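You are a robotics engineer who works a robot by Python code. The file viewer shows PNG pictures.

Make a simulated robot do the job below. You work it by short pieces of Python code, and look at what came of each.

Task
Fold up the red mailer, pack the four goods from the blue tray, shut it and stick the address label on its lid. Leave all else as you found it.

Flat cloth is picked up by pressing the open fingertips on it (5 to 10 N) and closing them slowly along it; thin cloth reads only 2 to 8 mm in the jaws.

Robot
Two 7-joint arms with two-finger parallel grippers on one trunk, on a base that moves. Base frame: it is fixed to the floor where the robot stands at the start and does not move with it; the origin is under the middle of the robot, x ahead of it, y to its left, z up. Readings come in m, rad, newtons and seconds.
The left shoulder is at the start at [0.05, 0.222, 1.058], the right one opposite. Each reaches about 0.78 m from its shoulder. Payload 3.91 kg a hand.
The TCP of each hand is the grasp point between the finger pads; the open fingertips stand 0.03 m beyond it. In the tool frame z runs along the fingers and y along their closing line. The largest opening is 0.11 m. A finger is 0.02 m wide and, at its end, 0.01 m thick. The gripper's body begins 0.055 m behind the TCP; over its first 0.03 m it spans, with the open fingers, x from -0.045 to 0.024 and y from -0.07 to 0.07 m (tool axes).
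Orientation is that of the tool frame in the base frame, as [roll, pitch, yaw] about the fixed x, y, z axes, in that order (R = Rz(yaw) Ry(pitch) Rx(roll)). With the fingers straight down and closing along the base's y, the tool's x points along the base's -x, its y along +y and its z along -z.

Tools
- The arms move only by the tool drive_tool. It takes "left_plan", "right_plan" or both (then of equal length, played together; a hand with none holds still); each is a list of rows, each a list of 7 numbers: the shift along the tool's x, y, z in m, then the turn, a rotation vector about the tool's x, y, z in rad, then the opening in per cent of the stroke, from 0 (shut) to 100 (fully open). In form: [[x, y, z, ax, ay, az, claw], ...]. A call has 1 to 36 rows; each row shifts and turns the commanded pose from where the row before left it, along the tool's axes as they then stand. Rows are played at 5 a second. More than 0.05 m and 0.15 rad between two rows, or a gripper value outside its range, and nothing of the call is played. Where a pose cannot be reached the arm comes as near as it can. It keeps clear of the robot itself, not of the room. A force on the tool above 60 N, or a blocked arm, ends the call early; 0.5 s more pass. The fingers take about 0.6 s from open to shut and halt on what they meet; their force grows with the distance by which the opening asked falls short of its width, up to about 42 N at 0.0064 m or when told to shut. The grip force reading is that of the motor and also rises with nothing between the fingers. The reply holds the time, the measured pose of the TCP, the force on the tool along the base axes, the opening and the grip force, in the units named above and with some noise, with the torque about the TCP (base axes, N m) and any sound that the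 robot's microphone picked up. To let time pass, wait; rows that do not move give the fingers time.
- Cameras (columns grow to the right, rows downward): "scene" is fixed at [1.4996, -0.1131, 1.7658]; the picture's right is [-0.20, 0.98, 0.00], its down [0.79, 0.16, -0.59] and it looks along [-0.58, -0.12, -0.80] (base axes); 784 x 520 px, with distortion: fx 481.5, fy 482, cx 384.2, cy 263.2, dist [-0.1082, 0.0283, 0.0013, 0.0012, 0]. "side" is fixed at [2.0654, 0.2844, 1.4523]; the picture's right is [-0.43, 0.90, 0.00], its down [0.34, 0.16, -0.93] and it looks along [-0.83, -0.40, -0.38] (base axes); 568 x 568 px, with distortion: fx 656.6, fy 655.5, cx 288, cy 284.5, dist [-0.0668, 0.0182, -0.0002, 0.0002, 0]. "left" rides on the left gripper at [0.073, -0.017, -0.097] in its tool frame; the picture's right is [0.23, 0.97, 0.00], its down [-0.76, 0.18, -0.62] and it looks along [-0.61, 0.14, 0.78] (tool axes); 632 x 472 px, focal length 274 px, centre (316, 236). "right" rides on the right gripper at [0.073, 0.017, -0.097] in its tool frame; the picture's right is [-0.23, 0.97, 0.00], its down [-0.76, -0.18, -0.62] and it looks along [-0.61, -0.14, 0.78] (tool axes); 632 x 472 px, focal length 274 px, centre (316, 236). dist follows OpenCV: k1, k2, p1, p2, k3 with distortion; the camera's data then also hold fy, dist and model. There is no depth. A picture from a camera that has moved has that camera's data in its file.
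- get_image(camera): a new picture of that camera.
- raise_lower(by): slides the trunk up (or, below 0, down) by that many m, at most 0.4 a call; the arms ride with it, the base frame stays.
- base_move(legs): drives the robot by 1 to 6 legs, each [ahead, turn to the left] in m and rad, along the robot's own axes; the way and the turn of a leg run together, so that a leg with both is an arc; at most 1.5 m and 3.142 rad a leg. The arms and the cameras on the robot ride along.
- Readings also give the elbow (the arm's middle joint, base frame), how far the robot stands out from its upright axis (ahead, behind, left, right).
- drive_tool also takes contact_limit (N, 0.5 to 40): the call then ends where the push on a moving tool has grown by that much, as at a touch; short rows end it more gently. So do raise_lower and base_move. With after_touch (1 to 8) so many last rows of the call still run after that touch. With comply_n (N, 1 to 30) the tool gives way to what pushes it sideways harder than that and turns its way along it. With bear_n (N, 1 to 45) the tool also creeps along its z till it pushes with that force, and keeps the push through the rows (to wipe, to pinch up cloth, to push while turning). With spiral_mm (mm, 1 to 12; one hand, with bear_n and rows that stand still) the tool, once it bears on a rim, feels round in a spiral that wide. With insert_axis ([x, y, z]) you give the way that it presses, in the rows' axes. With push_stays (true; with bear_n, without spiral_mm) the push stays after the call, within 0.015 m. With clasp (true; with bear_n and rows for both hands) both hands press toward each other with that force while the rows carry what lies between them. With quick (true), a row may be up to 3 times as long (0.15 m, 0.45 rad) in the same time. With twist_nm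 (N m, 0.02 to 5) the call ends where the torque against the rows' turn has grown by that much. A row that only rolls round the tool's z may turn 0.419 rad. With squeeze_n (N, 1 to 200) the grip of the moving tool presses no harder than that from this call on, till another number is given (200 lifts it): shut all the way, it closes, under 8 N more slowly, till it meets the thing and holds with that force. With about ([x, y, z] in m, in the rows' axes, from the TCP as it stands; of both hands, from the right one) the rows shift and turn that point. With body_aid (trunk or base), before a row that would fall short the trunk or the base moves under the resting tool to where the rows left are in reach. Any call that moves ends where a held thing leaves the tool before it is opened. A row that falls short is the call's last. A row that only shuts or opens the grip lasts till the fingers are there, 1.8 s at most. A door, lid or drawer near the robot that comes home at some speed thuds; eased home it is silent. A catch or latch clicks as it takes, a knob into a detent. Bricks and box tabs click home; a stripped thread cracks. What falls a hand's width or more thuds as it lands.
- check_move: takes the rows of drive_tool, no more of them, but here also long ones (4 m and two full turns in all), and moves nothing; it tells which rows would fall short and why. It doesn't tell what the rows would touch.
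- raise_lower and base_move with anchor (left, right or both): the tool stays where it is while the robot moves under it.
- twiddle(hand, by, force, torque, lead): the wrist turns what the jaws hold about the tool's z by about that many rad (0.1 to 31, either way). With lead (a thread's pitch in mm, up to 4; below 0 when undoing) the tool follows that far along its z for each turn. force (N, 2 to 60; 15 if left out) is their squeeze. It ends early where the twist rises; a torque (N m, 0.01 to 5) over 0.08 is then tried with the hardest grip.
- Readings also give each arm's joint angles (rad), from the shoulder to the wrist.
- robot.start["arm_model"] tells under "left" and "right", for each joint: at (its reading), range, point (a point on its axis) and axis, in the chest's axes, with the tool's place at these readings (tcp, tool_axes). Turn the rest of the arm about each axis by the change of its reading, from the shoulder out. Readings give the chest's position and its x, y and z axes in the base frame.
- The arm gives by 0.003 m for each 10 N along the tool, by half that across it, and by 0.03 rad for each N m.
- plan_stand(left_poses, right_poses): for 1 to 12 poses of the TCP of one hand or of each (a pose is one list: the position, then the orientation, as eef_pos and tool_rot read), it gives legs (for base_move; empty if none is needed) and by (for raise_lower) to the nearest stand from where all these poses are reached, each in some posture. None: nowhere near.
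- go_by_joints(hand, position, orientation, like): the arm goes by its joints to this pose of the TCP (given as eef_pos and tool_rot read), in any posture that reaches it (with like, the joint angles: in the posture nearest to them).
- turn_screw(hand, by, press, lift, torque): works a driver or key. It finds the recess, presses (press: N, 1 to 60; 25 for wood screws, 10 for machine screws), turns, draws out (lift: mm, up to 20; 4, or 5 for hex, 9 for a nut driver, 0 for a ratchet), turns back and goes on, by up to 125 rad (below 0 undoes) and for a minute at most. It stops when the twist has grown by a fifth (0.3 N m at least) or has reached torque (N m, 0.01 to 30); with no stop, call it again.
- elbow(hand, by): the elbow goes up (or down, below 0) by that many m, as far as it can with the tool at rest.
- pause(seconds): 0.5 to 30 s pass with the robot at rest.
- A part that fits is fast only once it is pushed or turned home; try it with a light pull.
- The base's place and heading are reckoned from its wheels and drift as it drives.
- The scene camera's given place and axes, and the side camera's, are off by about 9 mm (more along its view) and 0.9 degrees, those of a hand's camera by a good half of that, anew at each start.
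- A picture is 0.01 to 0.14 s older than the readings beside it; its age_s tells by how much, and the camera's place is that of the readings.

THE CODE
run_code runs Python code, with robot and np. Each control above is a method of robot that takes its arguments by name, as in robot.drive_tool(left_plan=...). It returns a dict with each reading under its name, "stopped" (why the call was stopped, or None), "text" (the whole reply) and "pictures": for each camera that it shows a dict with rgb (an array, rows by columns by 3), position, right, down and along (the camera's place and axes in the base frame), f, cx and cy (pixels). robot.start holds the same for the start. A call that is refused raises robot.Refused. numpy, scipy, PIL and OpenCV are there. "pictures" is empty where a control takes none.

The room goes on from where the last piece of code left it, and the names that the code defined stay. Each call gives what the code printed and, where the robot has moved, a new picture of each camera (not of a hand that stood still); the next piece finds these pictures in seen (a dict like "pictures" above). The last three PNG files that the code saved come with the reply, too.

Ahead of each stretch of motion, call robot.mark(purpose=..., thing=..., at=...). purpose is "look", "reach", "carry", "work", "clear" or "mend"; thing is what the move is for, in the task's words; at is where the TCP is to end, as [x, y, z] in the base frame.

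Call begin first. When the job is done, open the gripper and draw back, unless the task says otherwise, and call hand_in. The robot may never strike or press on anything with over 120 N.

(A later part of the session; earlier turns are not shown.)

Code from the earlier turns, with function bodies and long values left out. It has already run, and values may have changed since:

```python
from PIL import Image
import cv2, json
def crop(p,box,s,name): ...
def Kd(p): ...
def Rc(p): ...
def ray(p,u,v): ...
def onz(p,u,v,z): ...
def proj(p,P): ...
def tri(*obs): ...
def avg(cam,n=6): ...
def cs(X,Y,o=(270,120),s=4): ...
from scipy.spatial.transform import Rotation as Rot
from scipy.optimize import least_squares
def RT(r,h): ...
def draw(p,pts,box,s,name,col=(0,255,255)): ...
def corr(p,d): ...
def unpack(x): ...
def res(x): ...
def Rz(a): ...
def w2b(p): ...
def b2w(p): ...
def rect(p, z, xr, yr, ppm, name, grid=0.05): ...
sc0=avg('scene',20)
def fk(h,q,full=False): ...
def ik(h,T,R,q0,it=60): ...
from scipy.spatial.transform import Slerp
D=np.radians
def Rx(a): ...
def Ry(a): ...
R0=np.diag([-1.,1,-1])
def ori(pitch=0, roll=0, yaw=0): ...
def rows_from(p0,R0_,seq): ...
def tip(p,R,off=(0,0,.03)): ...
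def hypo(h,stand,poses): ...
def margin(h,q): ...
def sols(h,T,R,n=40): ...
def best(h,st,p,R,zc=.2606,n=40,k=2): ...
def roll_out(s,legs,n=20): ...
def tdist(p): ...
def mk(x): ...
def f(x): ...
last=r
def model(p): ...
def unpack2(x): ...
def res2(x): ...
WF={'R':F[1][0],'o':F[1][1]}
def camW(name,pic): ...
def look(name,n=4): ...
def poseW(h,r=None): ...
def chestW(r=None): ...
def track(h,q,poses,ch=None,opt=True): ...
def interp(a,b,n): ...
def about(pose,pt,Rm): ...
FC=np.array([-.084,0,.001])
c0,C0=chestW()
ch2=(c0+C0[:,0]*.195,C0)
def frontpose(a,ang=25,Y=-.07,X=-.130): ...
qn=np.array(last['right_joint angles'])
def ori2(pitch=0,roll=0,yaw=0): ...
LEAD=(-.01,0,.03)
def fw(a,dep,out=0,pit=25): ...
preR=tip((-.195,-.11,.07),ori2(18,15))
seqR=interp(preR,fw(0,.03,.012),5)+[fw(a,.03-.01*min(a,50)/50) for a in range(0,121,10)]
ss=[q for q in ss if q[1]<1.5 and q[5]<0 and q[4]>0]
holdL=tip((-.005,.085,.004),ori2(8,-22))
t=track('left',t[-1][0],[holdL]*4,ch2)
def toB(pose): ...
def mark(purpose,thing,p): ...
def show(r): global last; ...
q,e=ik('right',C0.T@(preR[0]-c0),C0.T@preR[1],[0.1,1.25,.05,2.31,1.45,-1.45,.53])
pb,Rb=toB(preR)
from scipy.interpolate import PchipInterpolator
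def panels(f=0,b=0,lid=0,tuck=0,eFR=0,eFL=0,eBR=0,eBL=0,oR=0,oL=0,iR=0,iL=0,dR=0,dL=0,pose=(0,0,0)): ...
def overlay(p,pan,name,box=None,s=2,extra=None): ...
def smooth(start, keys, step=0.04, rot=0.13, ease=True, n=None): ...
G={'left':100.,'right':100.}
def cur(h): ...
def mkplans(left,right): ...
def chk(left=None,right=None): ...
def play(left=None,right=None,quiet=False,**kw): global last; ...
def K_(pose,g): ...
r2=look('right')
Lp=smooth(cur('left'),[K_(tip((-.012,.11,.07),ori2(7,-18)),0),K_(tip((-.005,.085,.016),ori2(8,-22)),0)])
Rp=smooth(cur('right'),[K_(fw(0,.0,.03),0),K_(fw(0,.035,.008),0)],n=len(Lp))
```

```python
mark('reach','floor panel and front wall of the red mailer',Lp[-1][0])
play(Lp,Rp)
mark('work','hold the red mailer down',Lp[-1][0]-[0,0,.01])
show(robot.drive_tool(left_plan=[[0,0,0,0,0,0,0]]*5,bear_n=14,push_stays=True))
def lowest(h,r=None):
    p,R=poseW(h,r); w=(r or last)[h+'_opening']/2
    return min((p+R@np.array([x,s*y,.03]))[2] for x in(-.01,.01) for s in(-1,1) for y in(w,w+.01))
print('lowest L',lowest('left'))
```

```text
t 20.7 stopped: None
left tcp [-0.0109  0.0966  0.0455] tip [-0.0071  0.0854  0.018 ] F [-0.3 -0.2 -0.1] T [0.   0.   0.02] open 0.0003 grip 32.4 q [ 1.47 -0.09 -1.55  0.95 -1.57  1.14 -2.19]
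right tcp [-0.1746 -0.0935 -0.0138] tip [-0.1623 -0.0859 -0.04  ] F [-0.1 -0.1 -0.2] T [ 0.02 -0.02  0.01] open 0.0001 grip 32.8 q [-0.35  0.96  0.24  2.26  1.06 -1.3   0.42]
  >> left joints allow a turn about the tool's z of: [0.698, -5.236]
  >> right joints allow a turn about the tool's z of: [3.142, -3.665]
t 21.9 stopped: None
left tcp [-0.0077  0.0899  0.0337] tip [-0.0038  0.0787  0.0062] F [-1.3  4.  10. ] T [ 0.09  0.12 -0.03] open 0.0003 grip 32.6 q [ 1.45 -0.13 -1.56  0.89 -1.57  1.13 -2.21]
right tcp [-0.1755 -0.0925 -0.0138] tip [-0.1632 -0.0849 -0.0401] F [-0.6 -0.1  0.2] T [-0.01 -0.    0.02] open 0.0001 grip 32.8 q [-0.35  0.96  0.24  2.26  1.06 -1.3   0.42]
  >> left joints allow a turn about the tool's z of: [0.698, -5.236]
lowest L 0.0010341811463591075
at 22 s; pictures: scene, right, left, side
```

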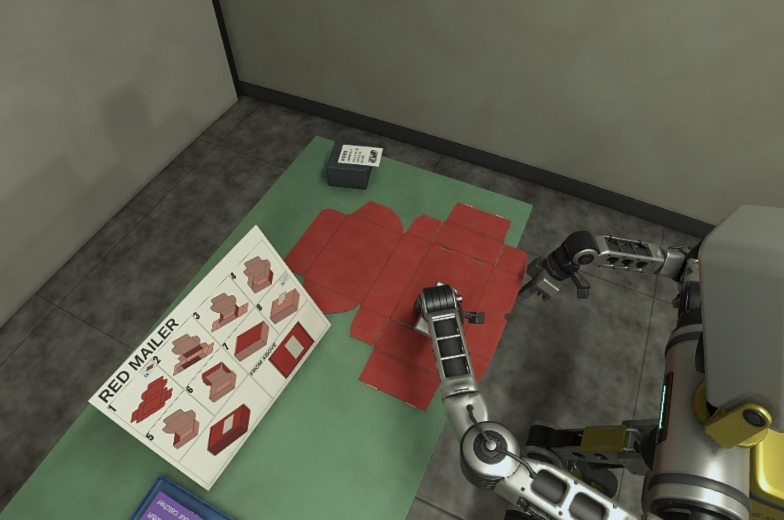

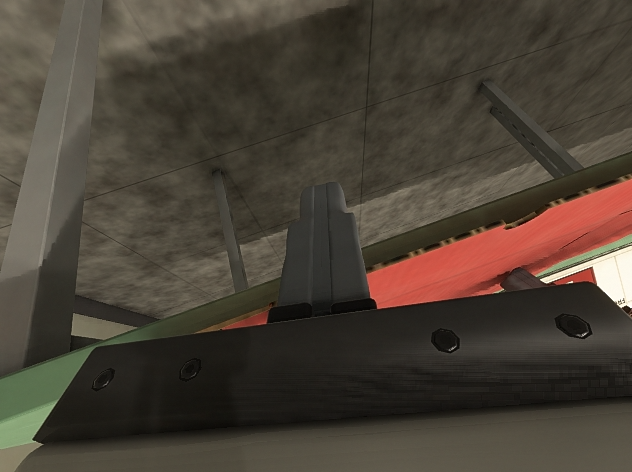

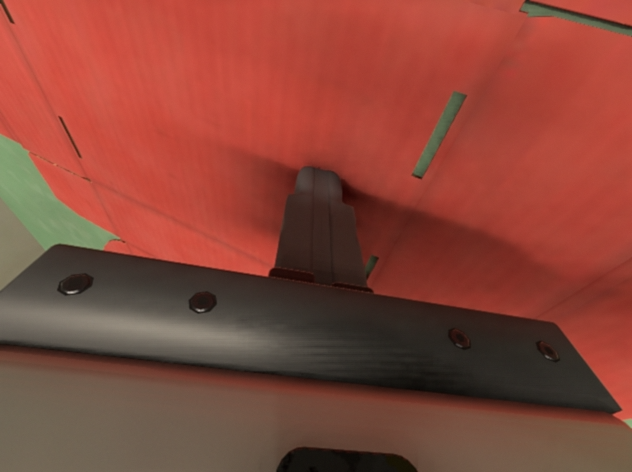

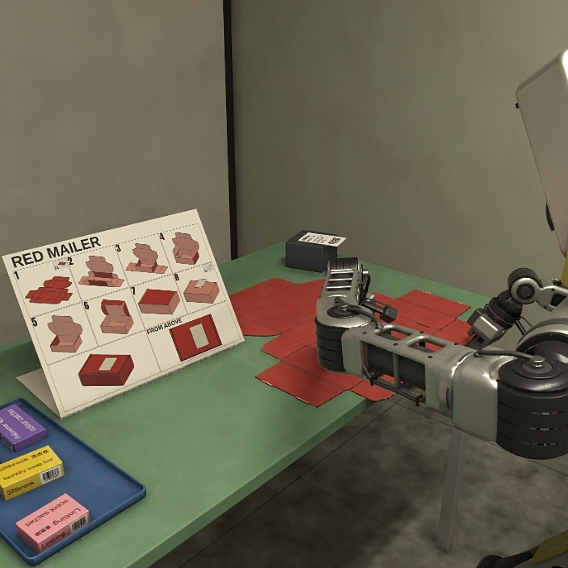

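```python
Rp=[K_(fw(a,.035-.015*min(a,55)/55),0) for a in [0,6,15,26,38,50,62,74,86,97,106,112]]
Rp+=[Rp[-1]]*4
if chk(right=Rp):
    mark('work','fold up the front wall of the red mailer',Rp[-1][0])
    play(right=Rp,contact_limit=None) if False else play(right=Rp)
    overlay(look('right'),panels(f=112),'a.png'); overlay(look('scene'),panels(f=112),'b.png',(330,170,600,430),4)
```

```text
check: every row is in reach
t 25.2 stopped: None
left tcp [-0.0053  0.0883  0.0335] tip [-0.0012  0.0768  0.0061] F [ 3.3  0.7 16.1] T [-0.05 -0.02  0.06] open 0.0003 grip 32.8 q [ 1.45 -0.14 -1.56  0.88 -1.57  1.11 -2.22]
right tcp [-0.0856 -0.094   0.0797] tip [-0.0734 -0.086   0.0535] F [-4.3  1.4  0.5] T [ 0.01  0.08 -0.01] open 0.0001 grip 32.1 q [ 0.39  1.06 -0.16  2.    1.25 -1.49  0.48]
  >> right joints allow a turn about the tool's z of: [2.793, -3.491]
at 25 s; pictures: scene, right, left, side, a.png, b.png
```

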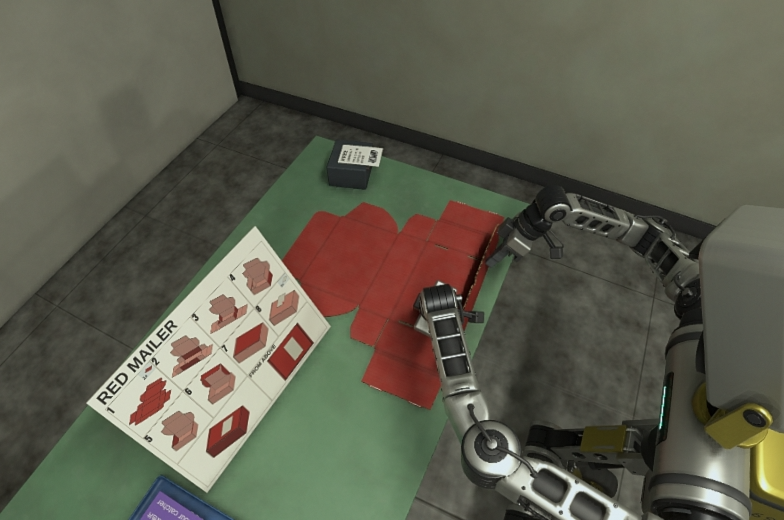

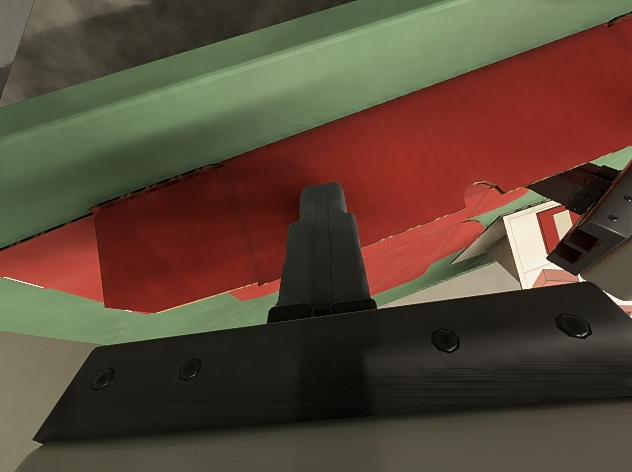

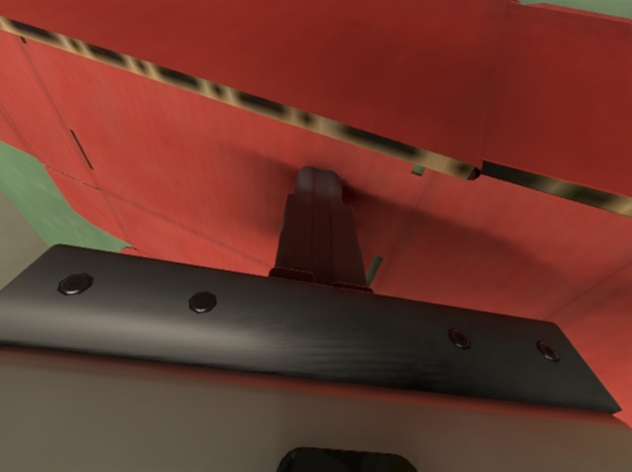

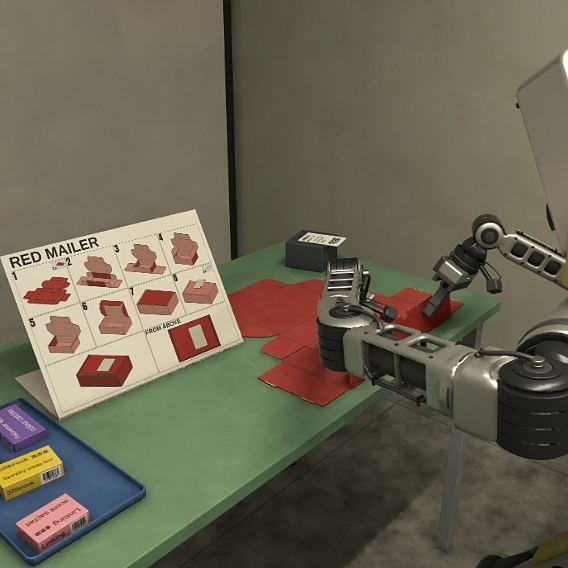

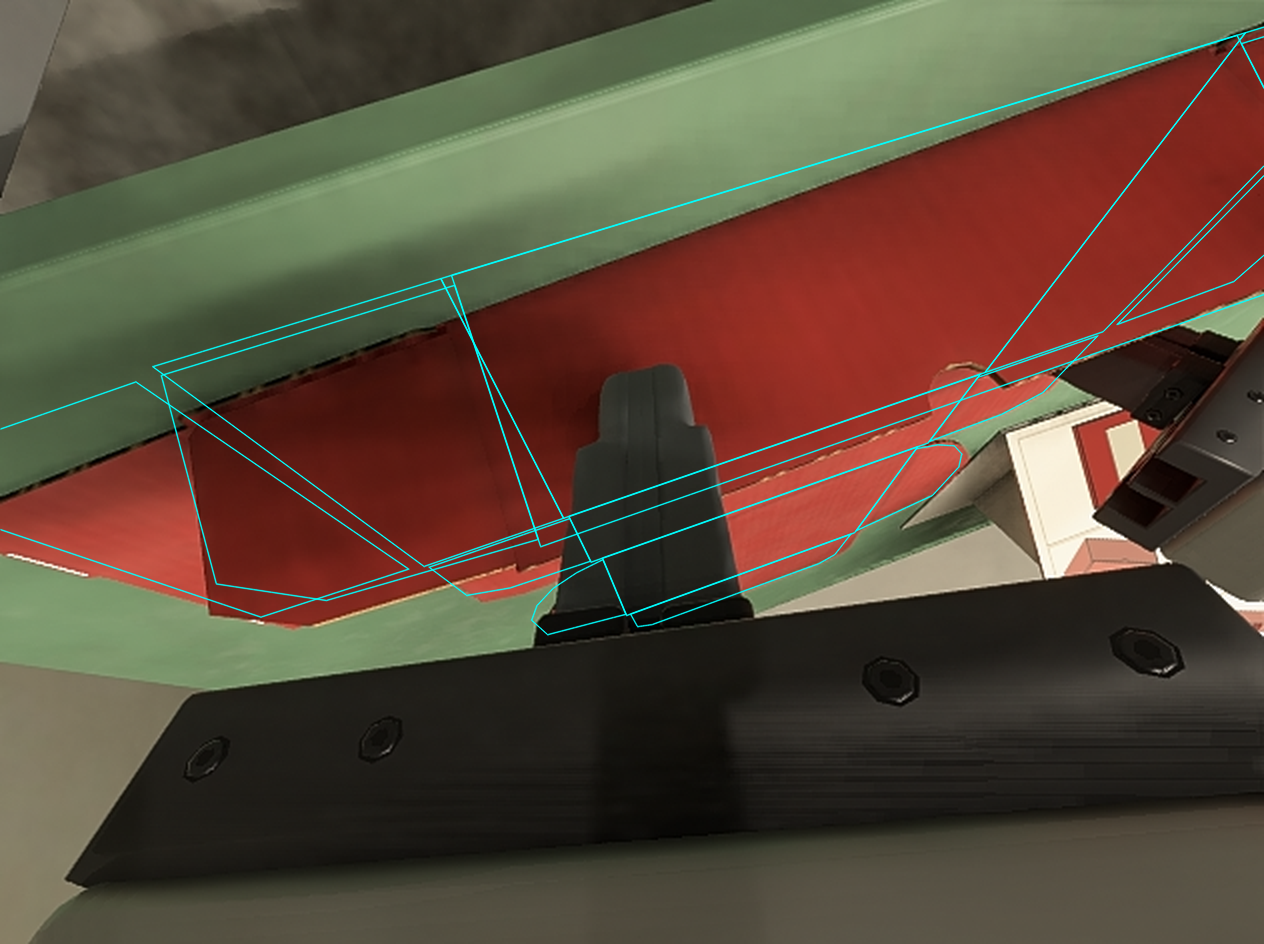

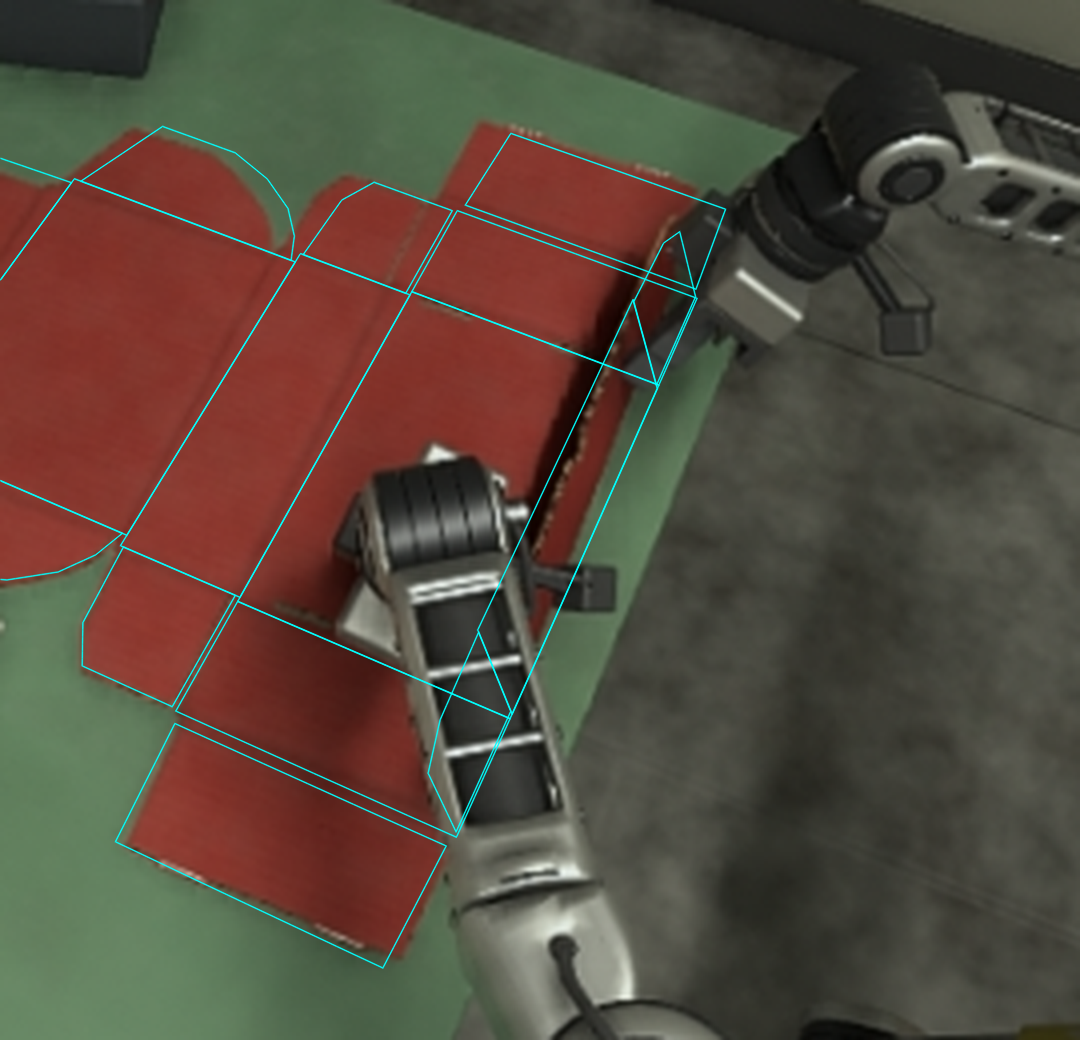

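```python
from scipy.ndimage import map_coordinates
def rg(p):
    a=p['rgb'].astype(float); s=a.sum(2)+1; return (a[...,0]-a[...,1])/s,(a[...,1]-a[...,2])/s
FREE={'base':[],'front':[1],'back':[],'lid':[],'tuck':[0,1,2,3,4],'eFR':[1,2,3],'eFL':[1,2,3],'eBR':[1,2,3],'eBL':[1,2,3],'oR':[0,2],'oL':[0,2],'iR':[0,1,2],'iL':[0,1,2],'dR':[0,1,2,3,4,5],'dL':[0,1,2,3,4,5]}
def samples(st,edges):
    pan=panels(**st); A=[];T=[]
    for n,es in edges.items():
        for e in es:
            a,b=pan[n][e],pan[n][(e+1)%len(pan[n])]; k=max(2,int(round(np.linalg.norm(b-a)/.012+1e-3)))
            for s in np.linspace(.12,.88,k): A.append(a+(b-a)*s); T.append(a+(b-a)*(s+.01))
    return np.array(A),np.array(T)
def setv(st,keys,x):
    s=dict(st); po=list(s.get('pose',(0,0,0)))
    for k,v in zip(keys,x):
        if k in('x','y'): po['xy'.index(k)]=v/1000
        elif k=='yaw': po[2]=v
        else: s[k]=v
    s['pose']=tuple(po); return s
def getv(st,keys):
    po=st.get('pose',(0,0,0)); return np.array([po['xy'.index(k)]*1000 if k in('x','y') else po[2] if k=='yaw' else st.get(k,0) for k in keys],float)
def fit_edges(pics,st,keys,edges=None,ws=(10,5,3,3)):
    # fits red-against-green outlines
    edges=edges or FREE; x=getv(st,keys); ch=[rg(p) for p in pics]
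    for w in ws:
        A,T=samples(setv(st,keys,x),edges); ob=[]
        for p,(c1,c2) in zip(pics,ch):
            ok=((A-p['position'])@p['along'])>.03
            u=proj(p,A); t=proj(p,T)-u; n=np.c_[-t[:,1],t[:,0]]; n/=np.linalg.norm(n,axis=1)[:,None]+1e-12
            ss=np.arange(-w-2,w+2.01,.25); I=[];U=[];N=[]
            for i in np.where(ok)[0]:
                q=u[i]+ss[:,None]*n[i]
                if q.min()<1 or q[:,0].max()>c1.shape[1]-2 or q[:,1].max()>c1.shape[0]-2: continue
                v=map_coordinates(c1,q[:,::-1].T,order=1)
                if v.max()<.2 or v.min()>-.05: continue
                mid=(v.max()+v.min())/2; z=np.where(np.diff(np.sign(v-mid))!=0)[0]
                if not len(z): continue
                z=z[np.argmin(np.abs(ss[z]))]; s=ss[z]+.25*(mid-v[z])/(v[z+1]-v[z])
                if abs(s)<=w: I.append(i);U.append(u[i]+s*n[i]);N.append(n[i])
            if I: ob.append((p,np.array(I),np.array(U),np.array(N)))
        def f(x):
            A,_=samples(setv(st,keys,x),edges); return np.concatenate([((proj(p,A[I])-U)*N).sum(1) for p,I,U,N in ob])
        o=least_squares(f,x,loss='cauchy',f_scale=.7,diff_step=None); x=o.x
    print('fit',dict(zip(keys,np.round(x,2).tolist())),'n',[len(b[1]) for b in ob],'med',round(float(np.median(np.abs(o.fun))),2))
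    return setv(st,keys,x)
def fit_pts(obs,st,keys):
    # obs: (pic,panel,corner,(u,v)) for a corner, or (pic,panel,(c0,c1),(u,v)) for a point on an edge
    def f(x):
        pan=panels(**setv(st,keys,x)); r=[]
        for p,n,c,uv in obs:
            if isinstance(c,tuple):
                o,d=ray(p,*uv); a,b=pan[n][c[0]],pan[n][c[1]]; m=np.cross(a-o,b-o); r.append(p['f']*d@m/np.linalg.norm(m))
            else: r+=list(proj(p,pan[n][c])[0]-uv)
        return np.array(r)
    o=least_squares(f,getv(st,keys),loss='soft_l1'); print('fit',dict(zip(keys,np.round(o.x,1).tolist())),np.round(o.fun,1)); return setv(st,keys,o.x)
sc=look('scene');sd=look('side');lc=look('left');rc=look('right')
FL={k:v for k,v in FREE.items() if k not in('front','eFR','eFL')}
ST=fit_edges([sc,sd],dict(f=105,pose=(.006,-.002,3)),['x','y','yaw'],FL)
ST=fit_pts([(lc,'front',(1,2),(100,57)),(lc,'front',(1,2),(400,146)),(rc,'front',(1,2),(400,233))],ST,['f'])
overlay(lc,panels(**ST),'a.png')
s0W=camW('scene',sc0)
a=rect
def rectW(p,z,xr,yr,ppm,name,grid=.05):
    global WF
    keep=WF; WF={'R':np.eye(3),'o':np.zeros(3)}
    try: return rect(p,z,xr,yr,ppm,name,grid)
    finally: WF=keep
Image.fromarray(np.vstack([rectW(s0W,0,(.15,.3),(.1,.7),2000,None),rectW(sc,0,(.15,.3),(.1,.7),2000,None)])).save('b.png')
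```

```text
fit {'x': 8.55, 'y': -4.51, 'yaw': 2.89} n [114, 100] med 0.22
fit {'f': 101.9} [ 2.9 -0.6 -0.1]
at 25 s; pictures: a.png, b.png
```

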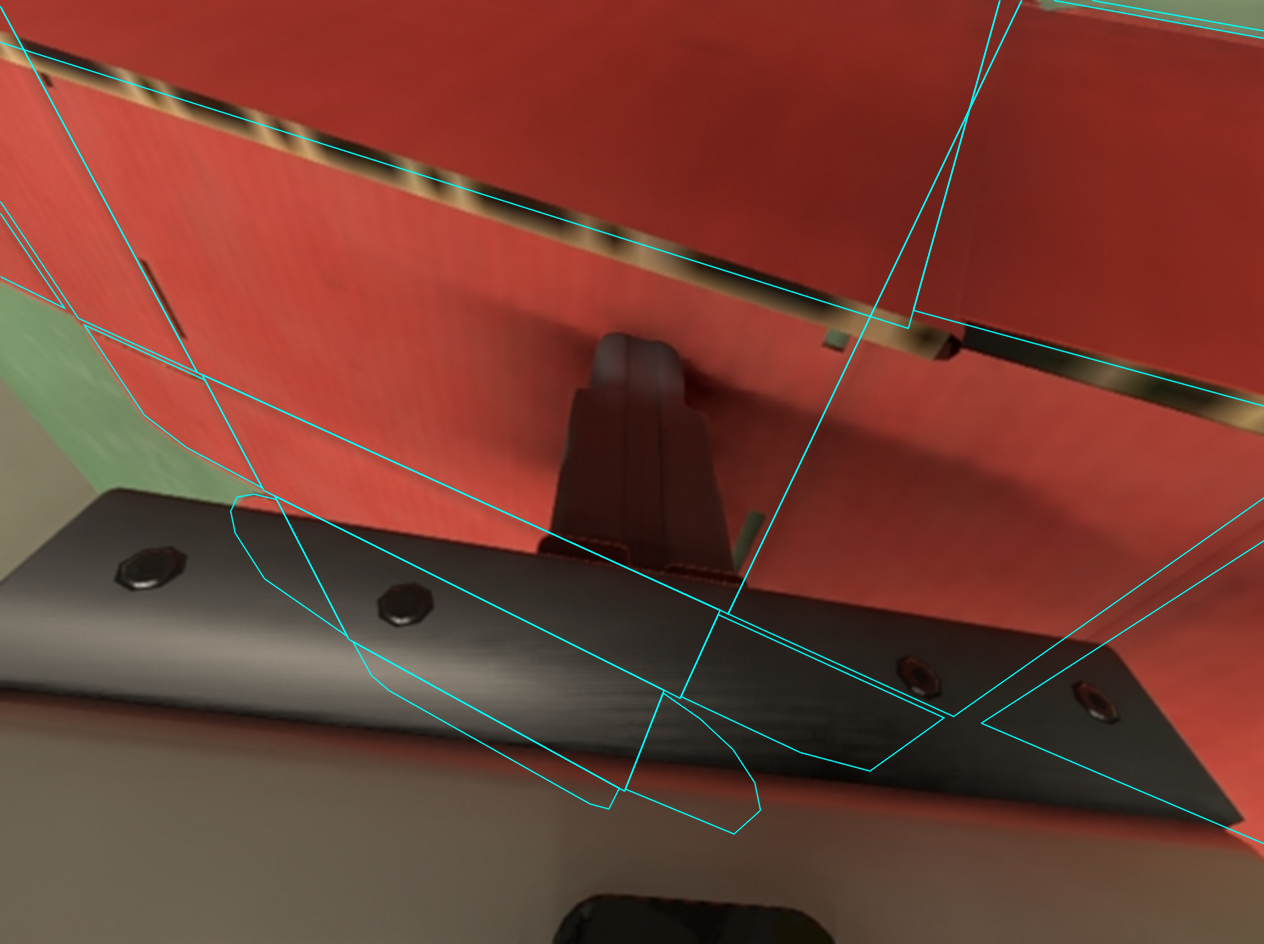

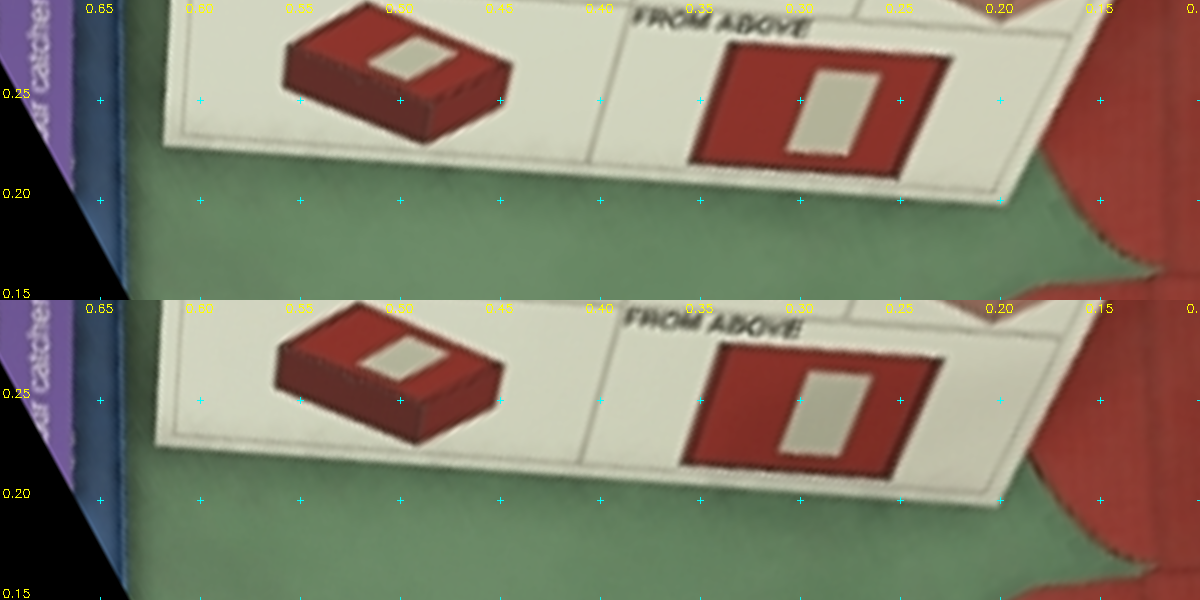

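```python
p,R=poseW('right')
Rp=[(p+np.array([-x,0,0.002*x/.03]),R,0) for x in(.012,.026,.034)]
mark('clear','front wall of the red mailer',Rp[-1][0])
play(right=Rp+[Rp[-1]]*2)
lc=look('left');rc=look('right');sc=look('scene');sd=look('side')
ST=fit_edges([sc,sd],ST,['x','y','yaw'],FL)
overlay(rc,panels(**{**ST,'f':85}),'a.png')
```

```text
t 27.1 stopped: None
left tcp [-0.0053  0.0882  0.0336] tip [-0.0012  0.0768  0.0062] F [ 3.6  0.6 15.3] T [-0.03 -0.03  0.04] open 0.0003 grip 32.6 q [ 1.45 -0.14 -1.56  0.88 -1.57  1.12 -2.22]
right tcp [-0.1176 -0.0941  0.0782] tip [-0.1056 -0.0861  0.0519] F [-1.3 -0.3 -1.2] T [-0.01  0.03 -0.02] open 0.0001 grip 32.8 q [ 0.2   1.15 -0.02  2.12  1.3  -1.45  0.52]
  >> right joints allow a turn about the tool's z of: [2.618, -3.491]
fit {'x': 8.5, 'y': -4.52, 'yaw': 2.88} n [118, 92] med 0.22
at 27 s; pictures: scene, right, side, a.png
```

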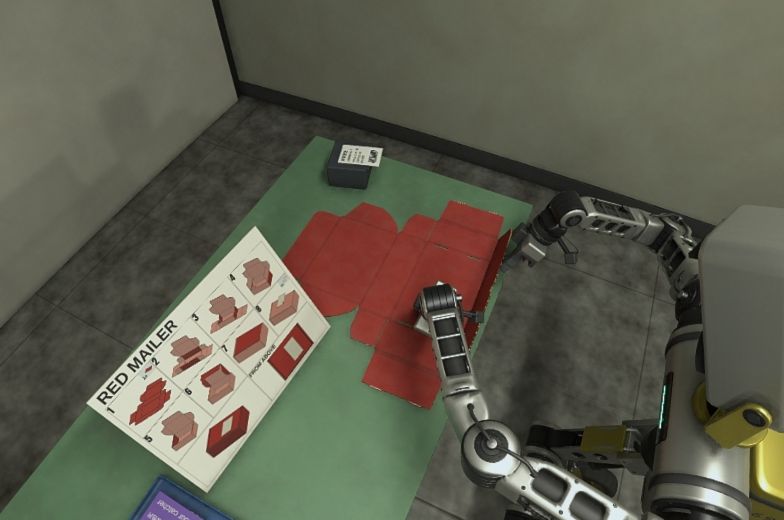

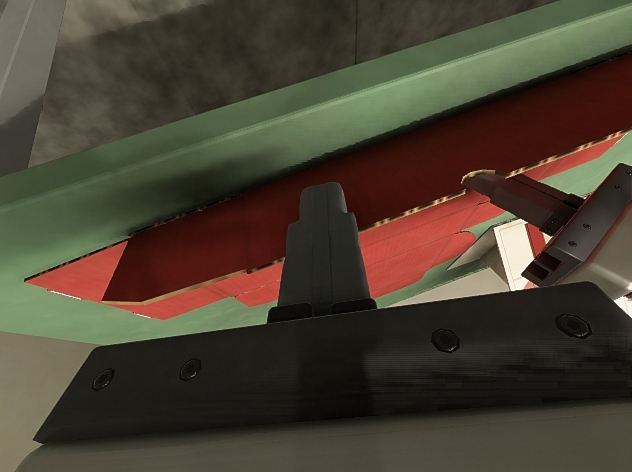

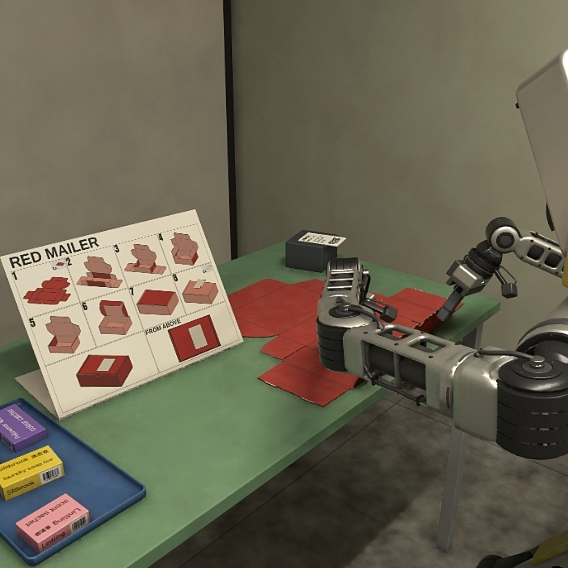

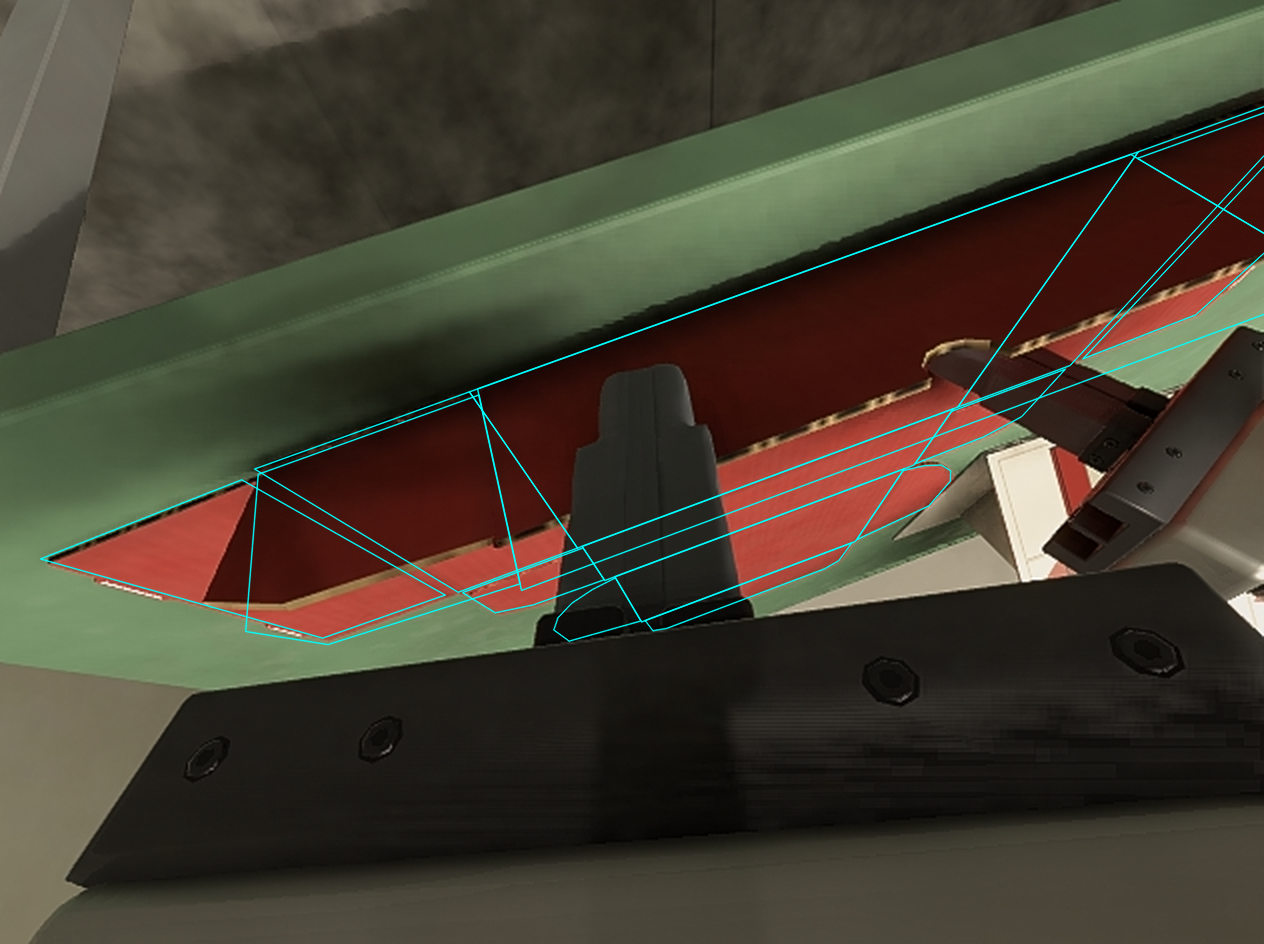

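```python
ST=fit_pts([(rc,'eFR',2,cs(202,603,(0,0),2)),(rc,'eFR',3,cs(288,607,(0,0),2)),(rc,'front',1,cs(497,545,(0,0),2)),(rc,'front',(1,2),cs(1200,280,(0,0),2))],ST,['f'])
show(robot.pause(seconds=1.5))
```

```text
fit {'f': 68.3} [-2.8  0.7 -7.   2.  -4.6  1.  -1.4]
t 28.6 stopped: None
left tcp [-0.0053  0.0882  0.0336] tip [-0.0012  0.0768  0.0062] F [ 2.8  1.5 14.5] T [-0.03 -0.05 -0.01] open 0.0003 grip 32.6 q [ 1.45 -0.14 -1.56  0.88 -1.57  1.12 -2.22]
right tcp [-0.1175 -0.0942  0.0781] tip [-0.1055 -0.0862  0.0518] F [-2.4 -0.9 -0.2] T [-0.01  0.03  0.01] open 0.0001 grip 32.8 q [ 0.2   1.14 -0.02  2.12  1.3  -1.45  0.52]
at 29 s; pictures: scene, side
```

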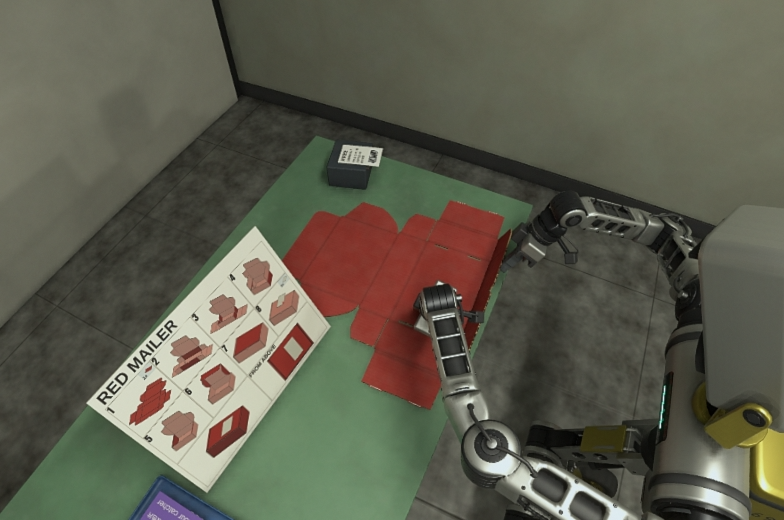

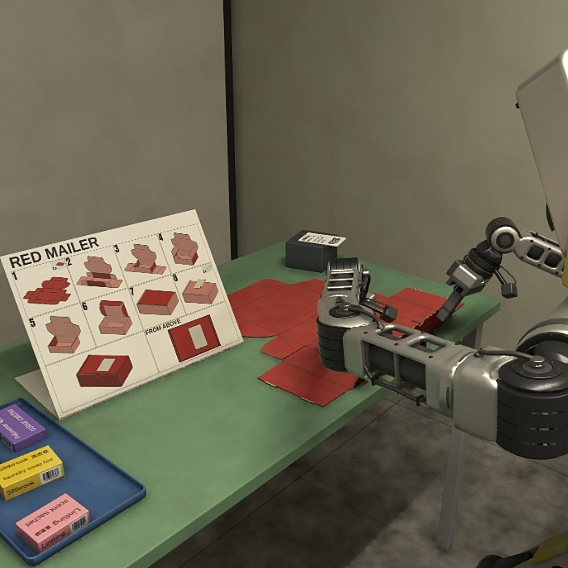

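```python
def inB(pose,st=None):
    x,y,a=(st or ST)['pose']; M=Rz(D(a)); return (M@pose[0]+[x,y,0],M@pose[1])
def toBl(p,st=None):
    x,y,a=(st or ST)['pose']; return Rz(-D(a))@(np.array(p)-[x,y,0])
def bear(h,n,rows=4,shift=(0,0,0),**kw):
    p,R=poseW(h); s=(R.T@np.array(shift)/rows).tolist()
    return robot.drive_tool(**{h+'_plan':[s+[0,0,0,G[h]]]*rows},bear_n=n,push_stays=True,insert_axis=(R.T@np.array([0,0,-1.])).tolist(),**kw)
mark('work','hold the red mailer down',poseW('left')[0])
try: show(bear('left',24,3))
except robot.Refused as e: print('refused',e)
def fw2(a,Y,r=.063,pit=22):
    R=ori2(pit,15); a=D(a); u=np.array([-np.cos(a),0,np.sin(a)]); nn=np.array([-np.sin(a),0,-np.cos(a)])
    c=np.array([-.084,0,.002])+r*u+.002*nn; c[1]=Y; return inB(tip(c,R,LEAD))
Rp=[K_(fw2(a,Y,r),0) for a,Y,r in [(70,-.07,.06),(76,-.052,.062),(87,-.04,.063),(100,-.035,.063),(112,-.035,.063),(123,-.035,.063),(132,-.035,.063),(138,-.035,.063)]]
Rp+=[Rp[-1]]*4
if chk(right=Rp):
    mark('work','crease the front wall of the red mailer',Rp[-1][0]); play(right=Rp)
    lc=look('left');rc=look('right');sc=look('scene');sd=look('side')
    ST=fit_edges([sc,sd],ST,['x','y','yaw'],FL); overlay(lc,panels(**{**ST,'f':138}),'a.png')
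```

```text
t 29.4 stopped: None
left tcp [-0.0054  0.0883  0.0333] tip [-0.0012  0.0767  0.006 ] F [ 2.3  2.4 23.7] T [-0.05  0.07  0.  ] open 0.0003 grip 32.1 q [ 1.44 -0.14 -1.56  0.88 -1.57  1.11 -2.22]
right tcp [-0.1178 -0.0939  0.0786] tip [-0.1057 -0.086   0.0524] F [-1.3  0.2 -0.8] T [0.01 0.05 0.02] open 0.0001 grip 32.8 q [ 0.2   1.14 -0.02  2.12  1.3  -1.44  0.52]
  >> left joints allow a turn about the tool's z of: [0.698, -5.236]
check: every row is in reach
t 31.9 stopped: None
left tcp [-0.0054  0.0883  0.0334] tip [-0.0012  0.0767  0.0061] F [ 2.9  1.9 22.7] T [-0.09  0.01  0.04] open 0.0003 grip 32.9 q [ 1.45 -0.13 -1.56  0.88 -1.57  1.11 -2.22]
right tcp [-0.0501 -0.0512  0.07  ] tip [-0.0396 -0.0431  0.0431] F [-6.5 -3.1  1.3] T [-0.04  0.14 -0.02] open 0.0001 grip 32.4 q [ 0.66  0.9  -0.4   1.87  1.17 -1.58  0.5 ]
  >> right joints allow a turn about the tool's z of: [2.793, -3.491]
fit {'x': 8.5, 'y': -4.32, 'yaw': 2.91} n [113, 97] med 0.22
at 32 s; pictures: scene, right, side, a.png
```

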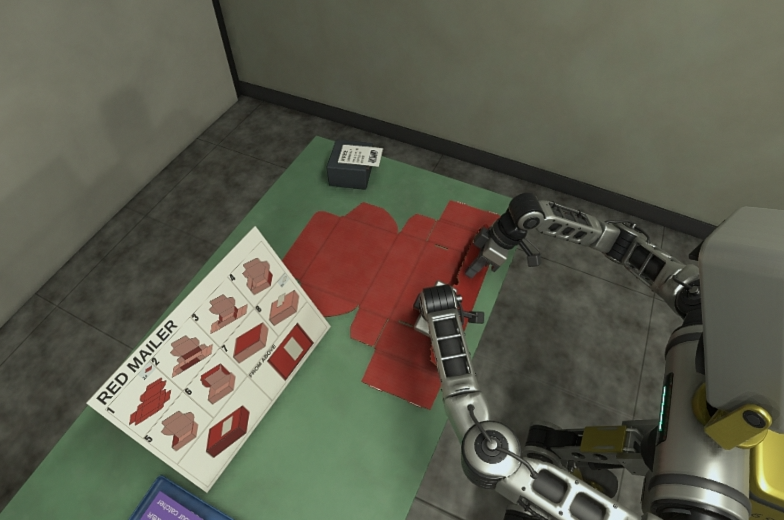

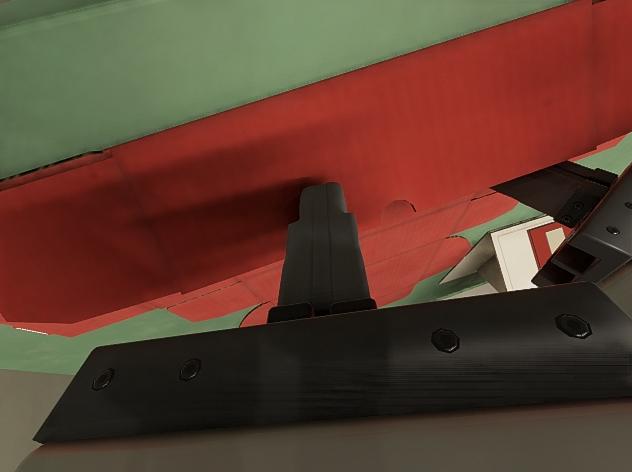

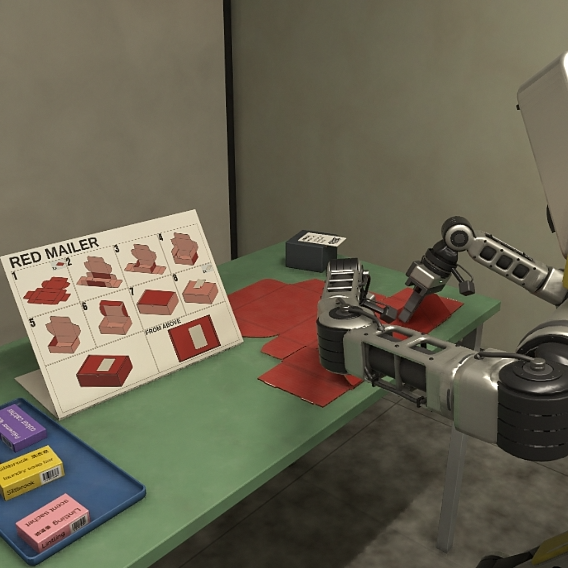

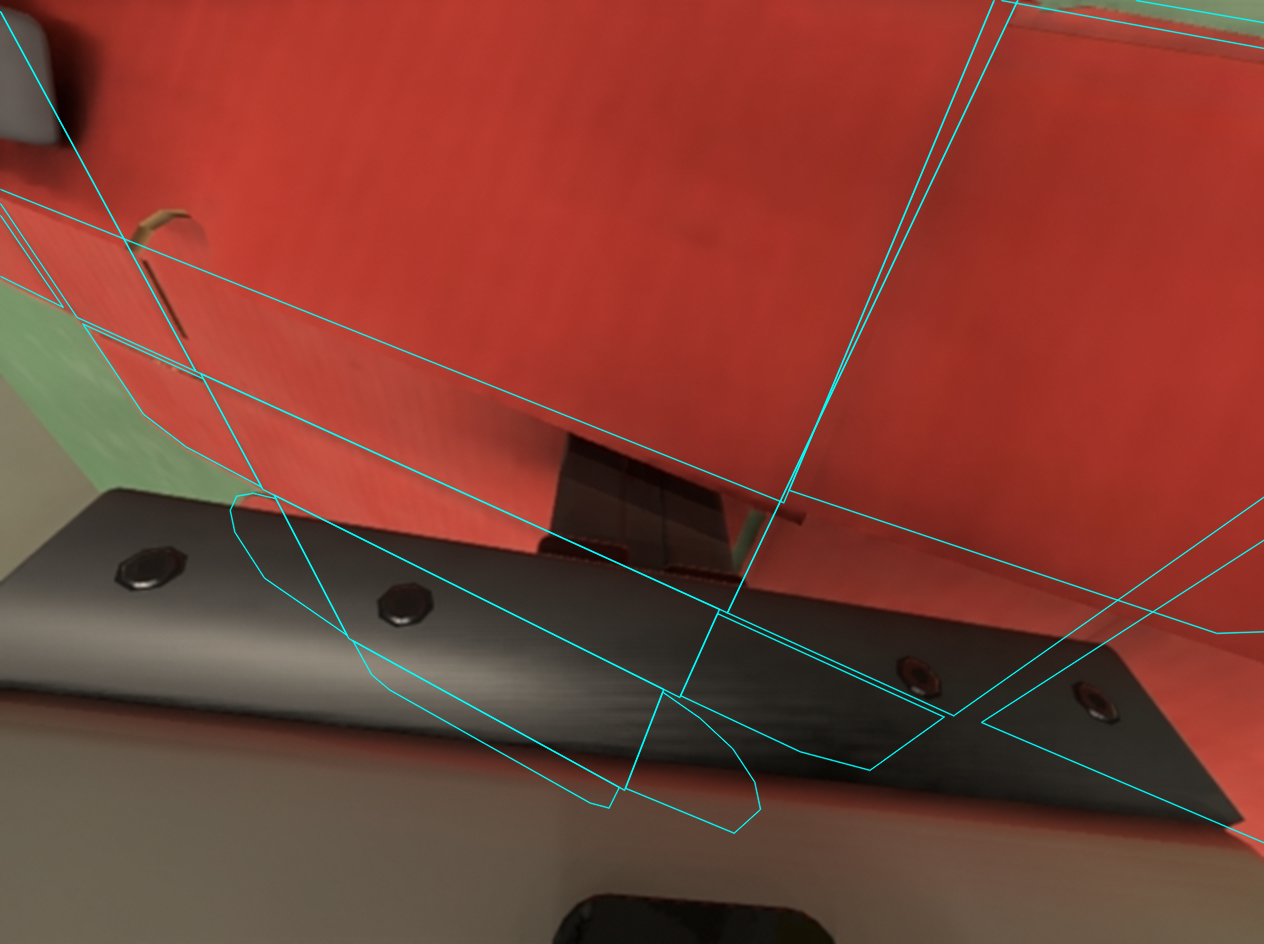

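```python
Rp=[K_(fw2(a,Y,r),0) for a,Y,r in [(130,-.035,.064),(114,-.035,.066),(97,-.035,.066),(80,-.037,.066),(68,-.042,.068)]]
mark('clear','front wall of the red mailer',Rp[-1][0]); play(right=Rp+[Rp[-1]]*3)
lc=look('left');rc=look('right');sc=look('scene');sd=look('side')
overlay(rc,panels(**{**ST,'f':85}),'a.png')
```

```text
t 33.6 stopped: None
left tcp [-0.0054  0.0883  0.0333] tip [-0.0013  0.0767  0.006 ] F [ 2.5  2.5 23.9] T [-0.06  0.06  0.  ] open 0.0003 grip 32.2 q [ 1.45 -0.13 -1.55  0.88 -1.57  1.11 -2.22]
right tcp [-0.1183 -0.0595  0.0867] tip [-0.1078 -0.0509  0.06  ] F [-0.4 -0.3  0.7] T [ 0.01  0.   -0.01] open 0.0001 grip 32.4 q [ 0.42  1.1  -0.21  2.14  1.31 -1.54  0.59]
  >> right joints allow a turn about the tool's z of: [2.618, -3.491]
at 34 s; pictures: scene, right, side, a.png
```

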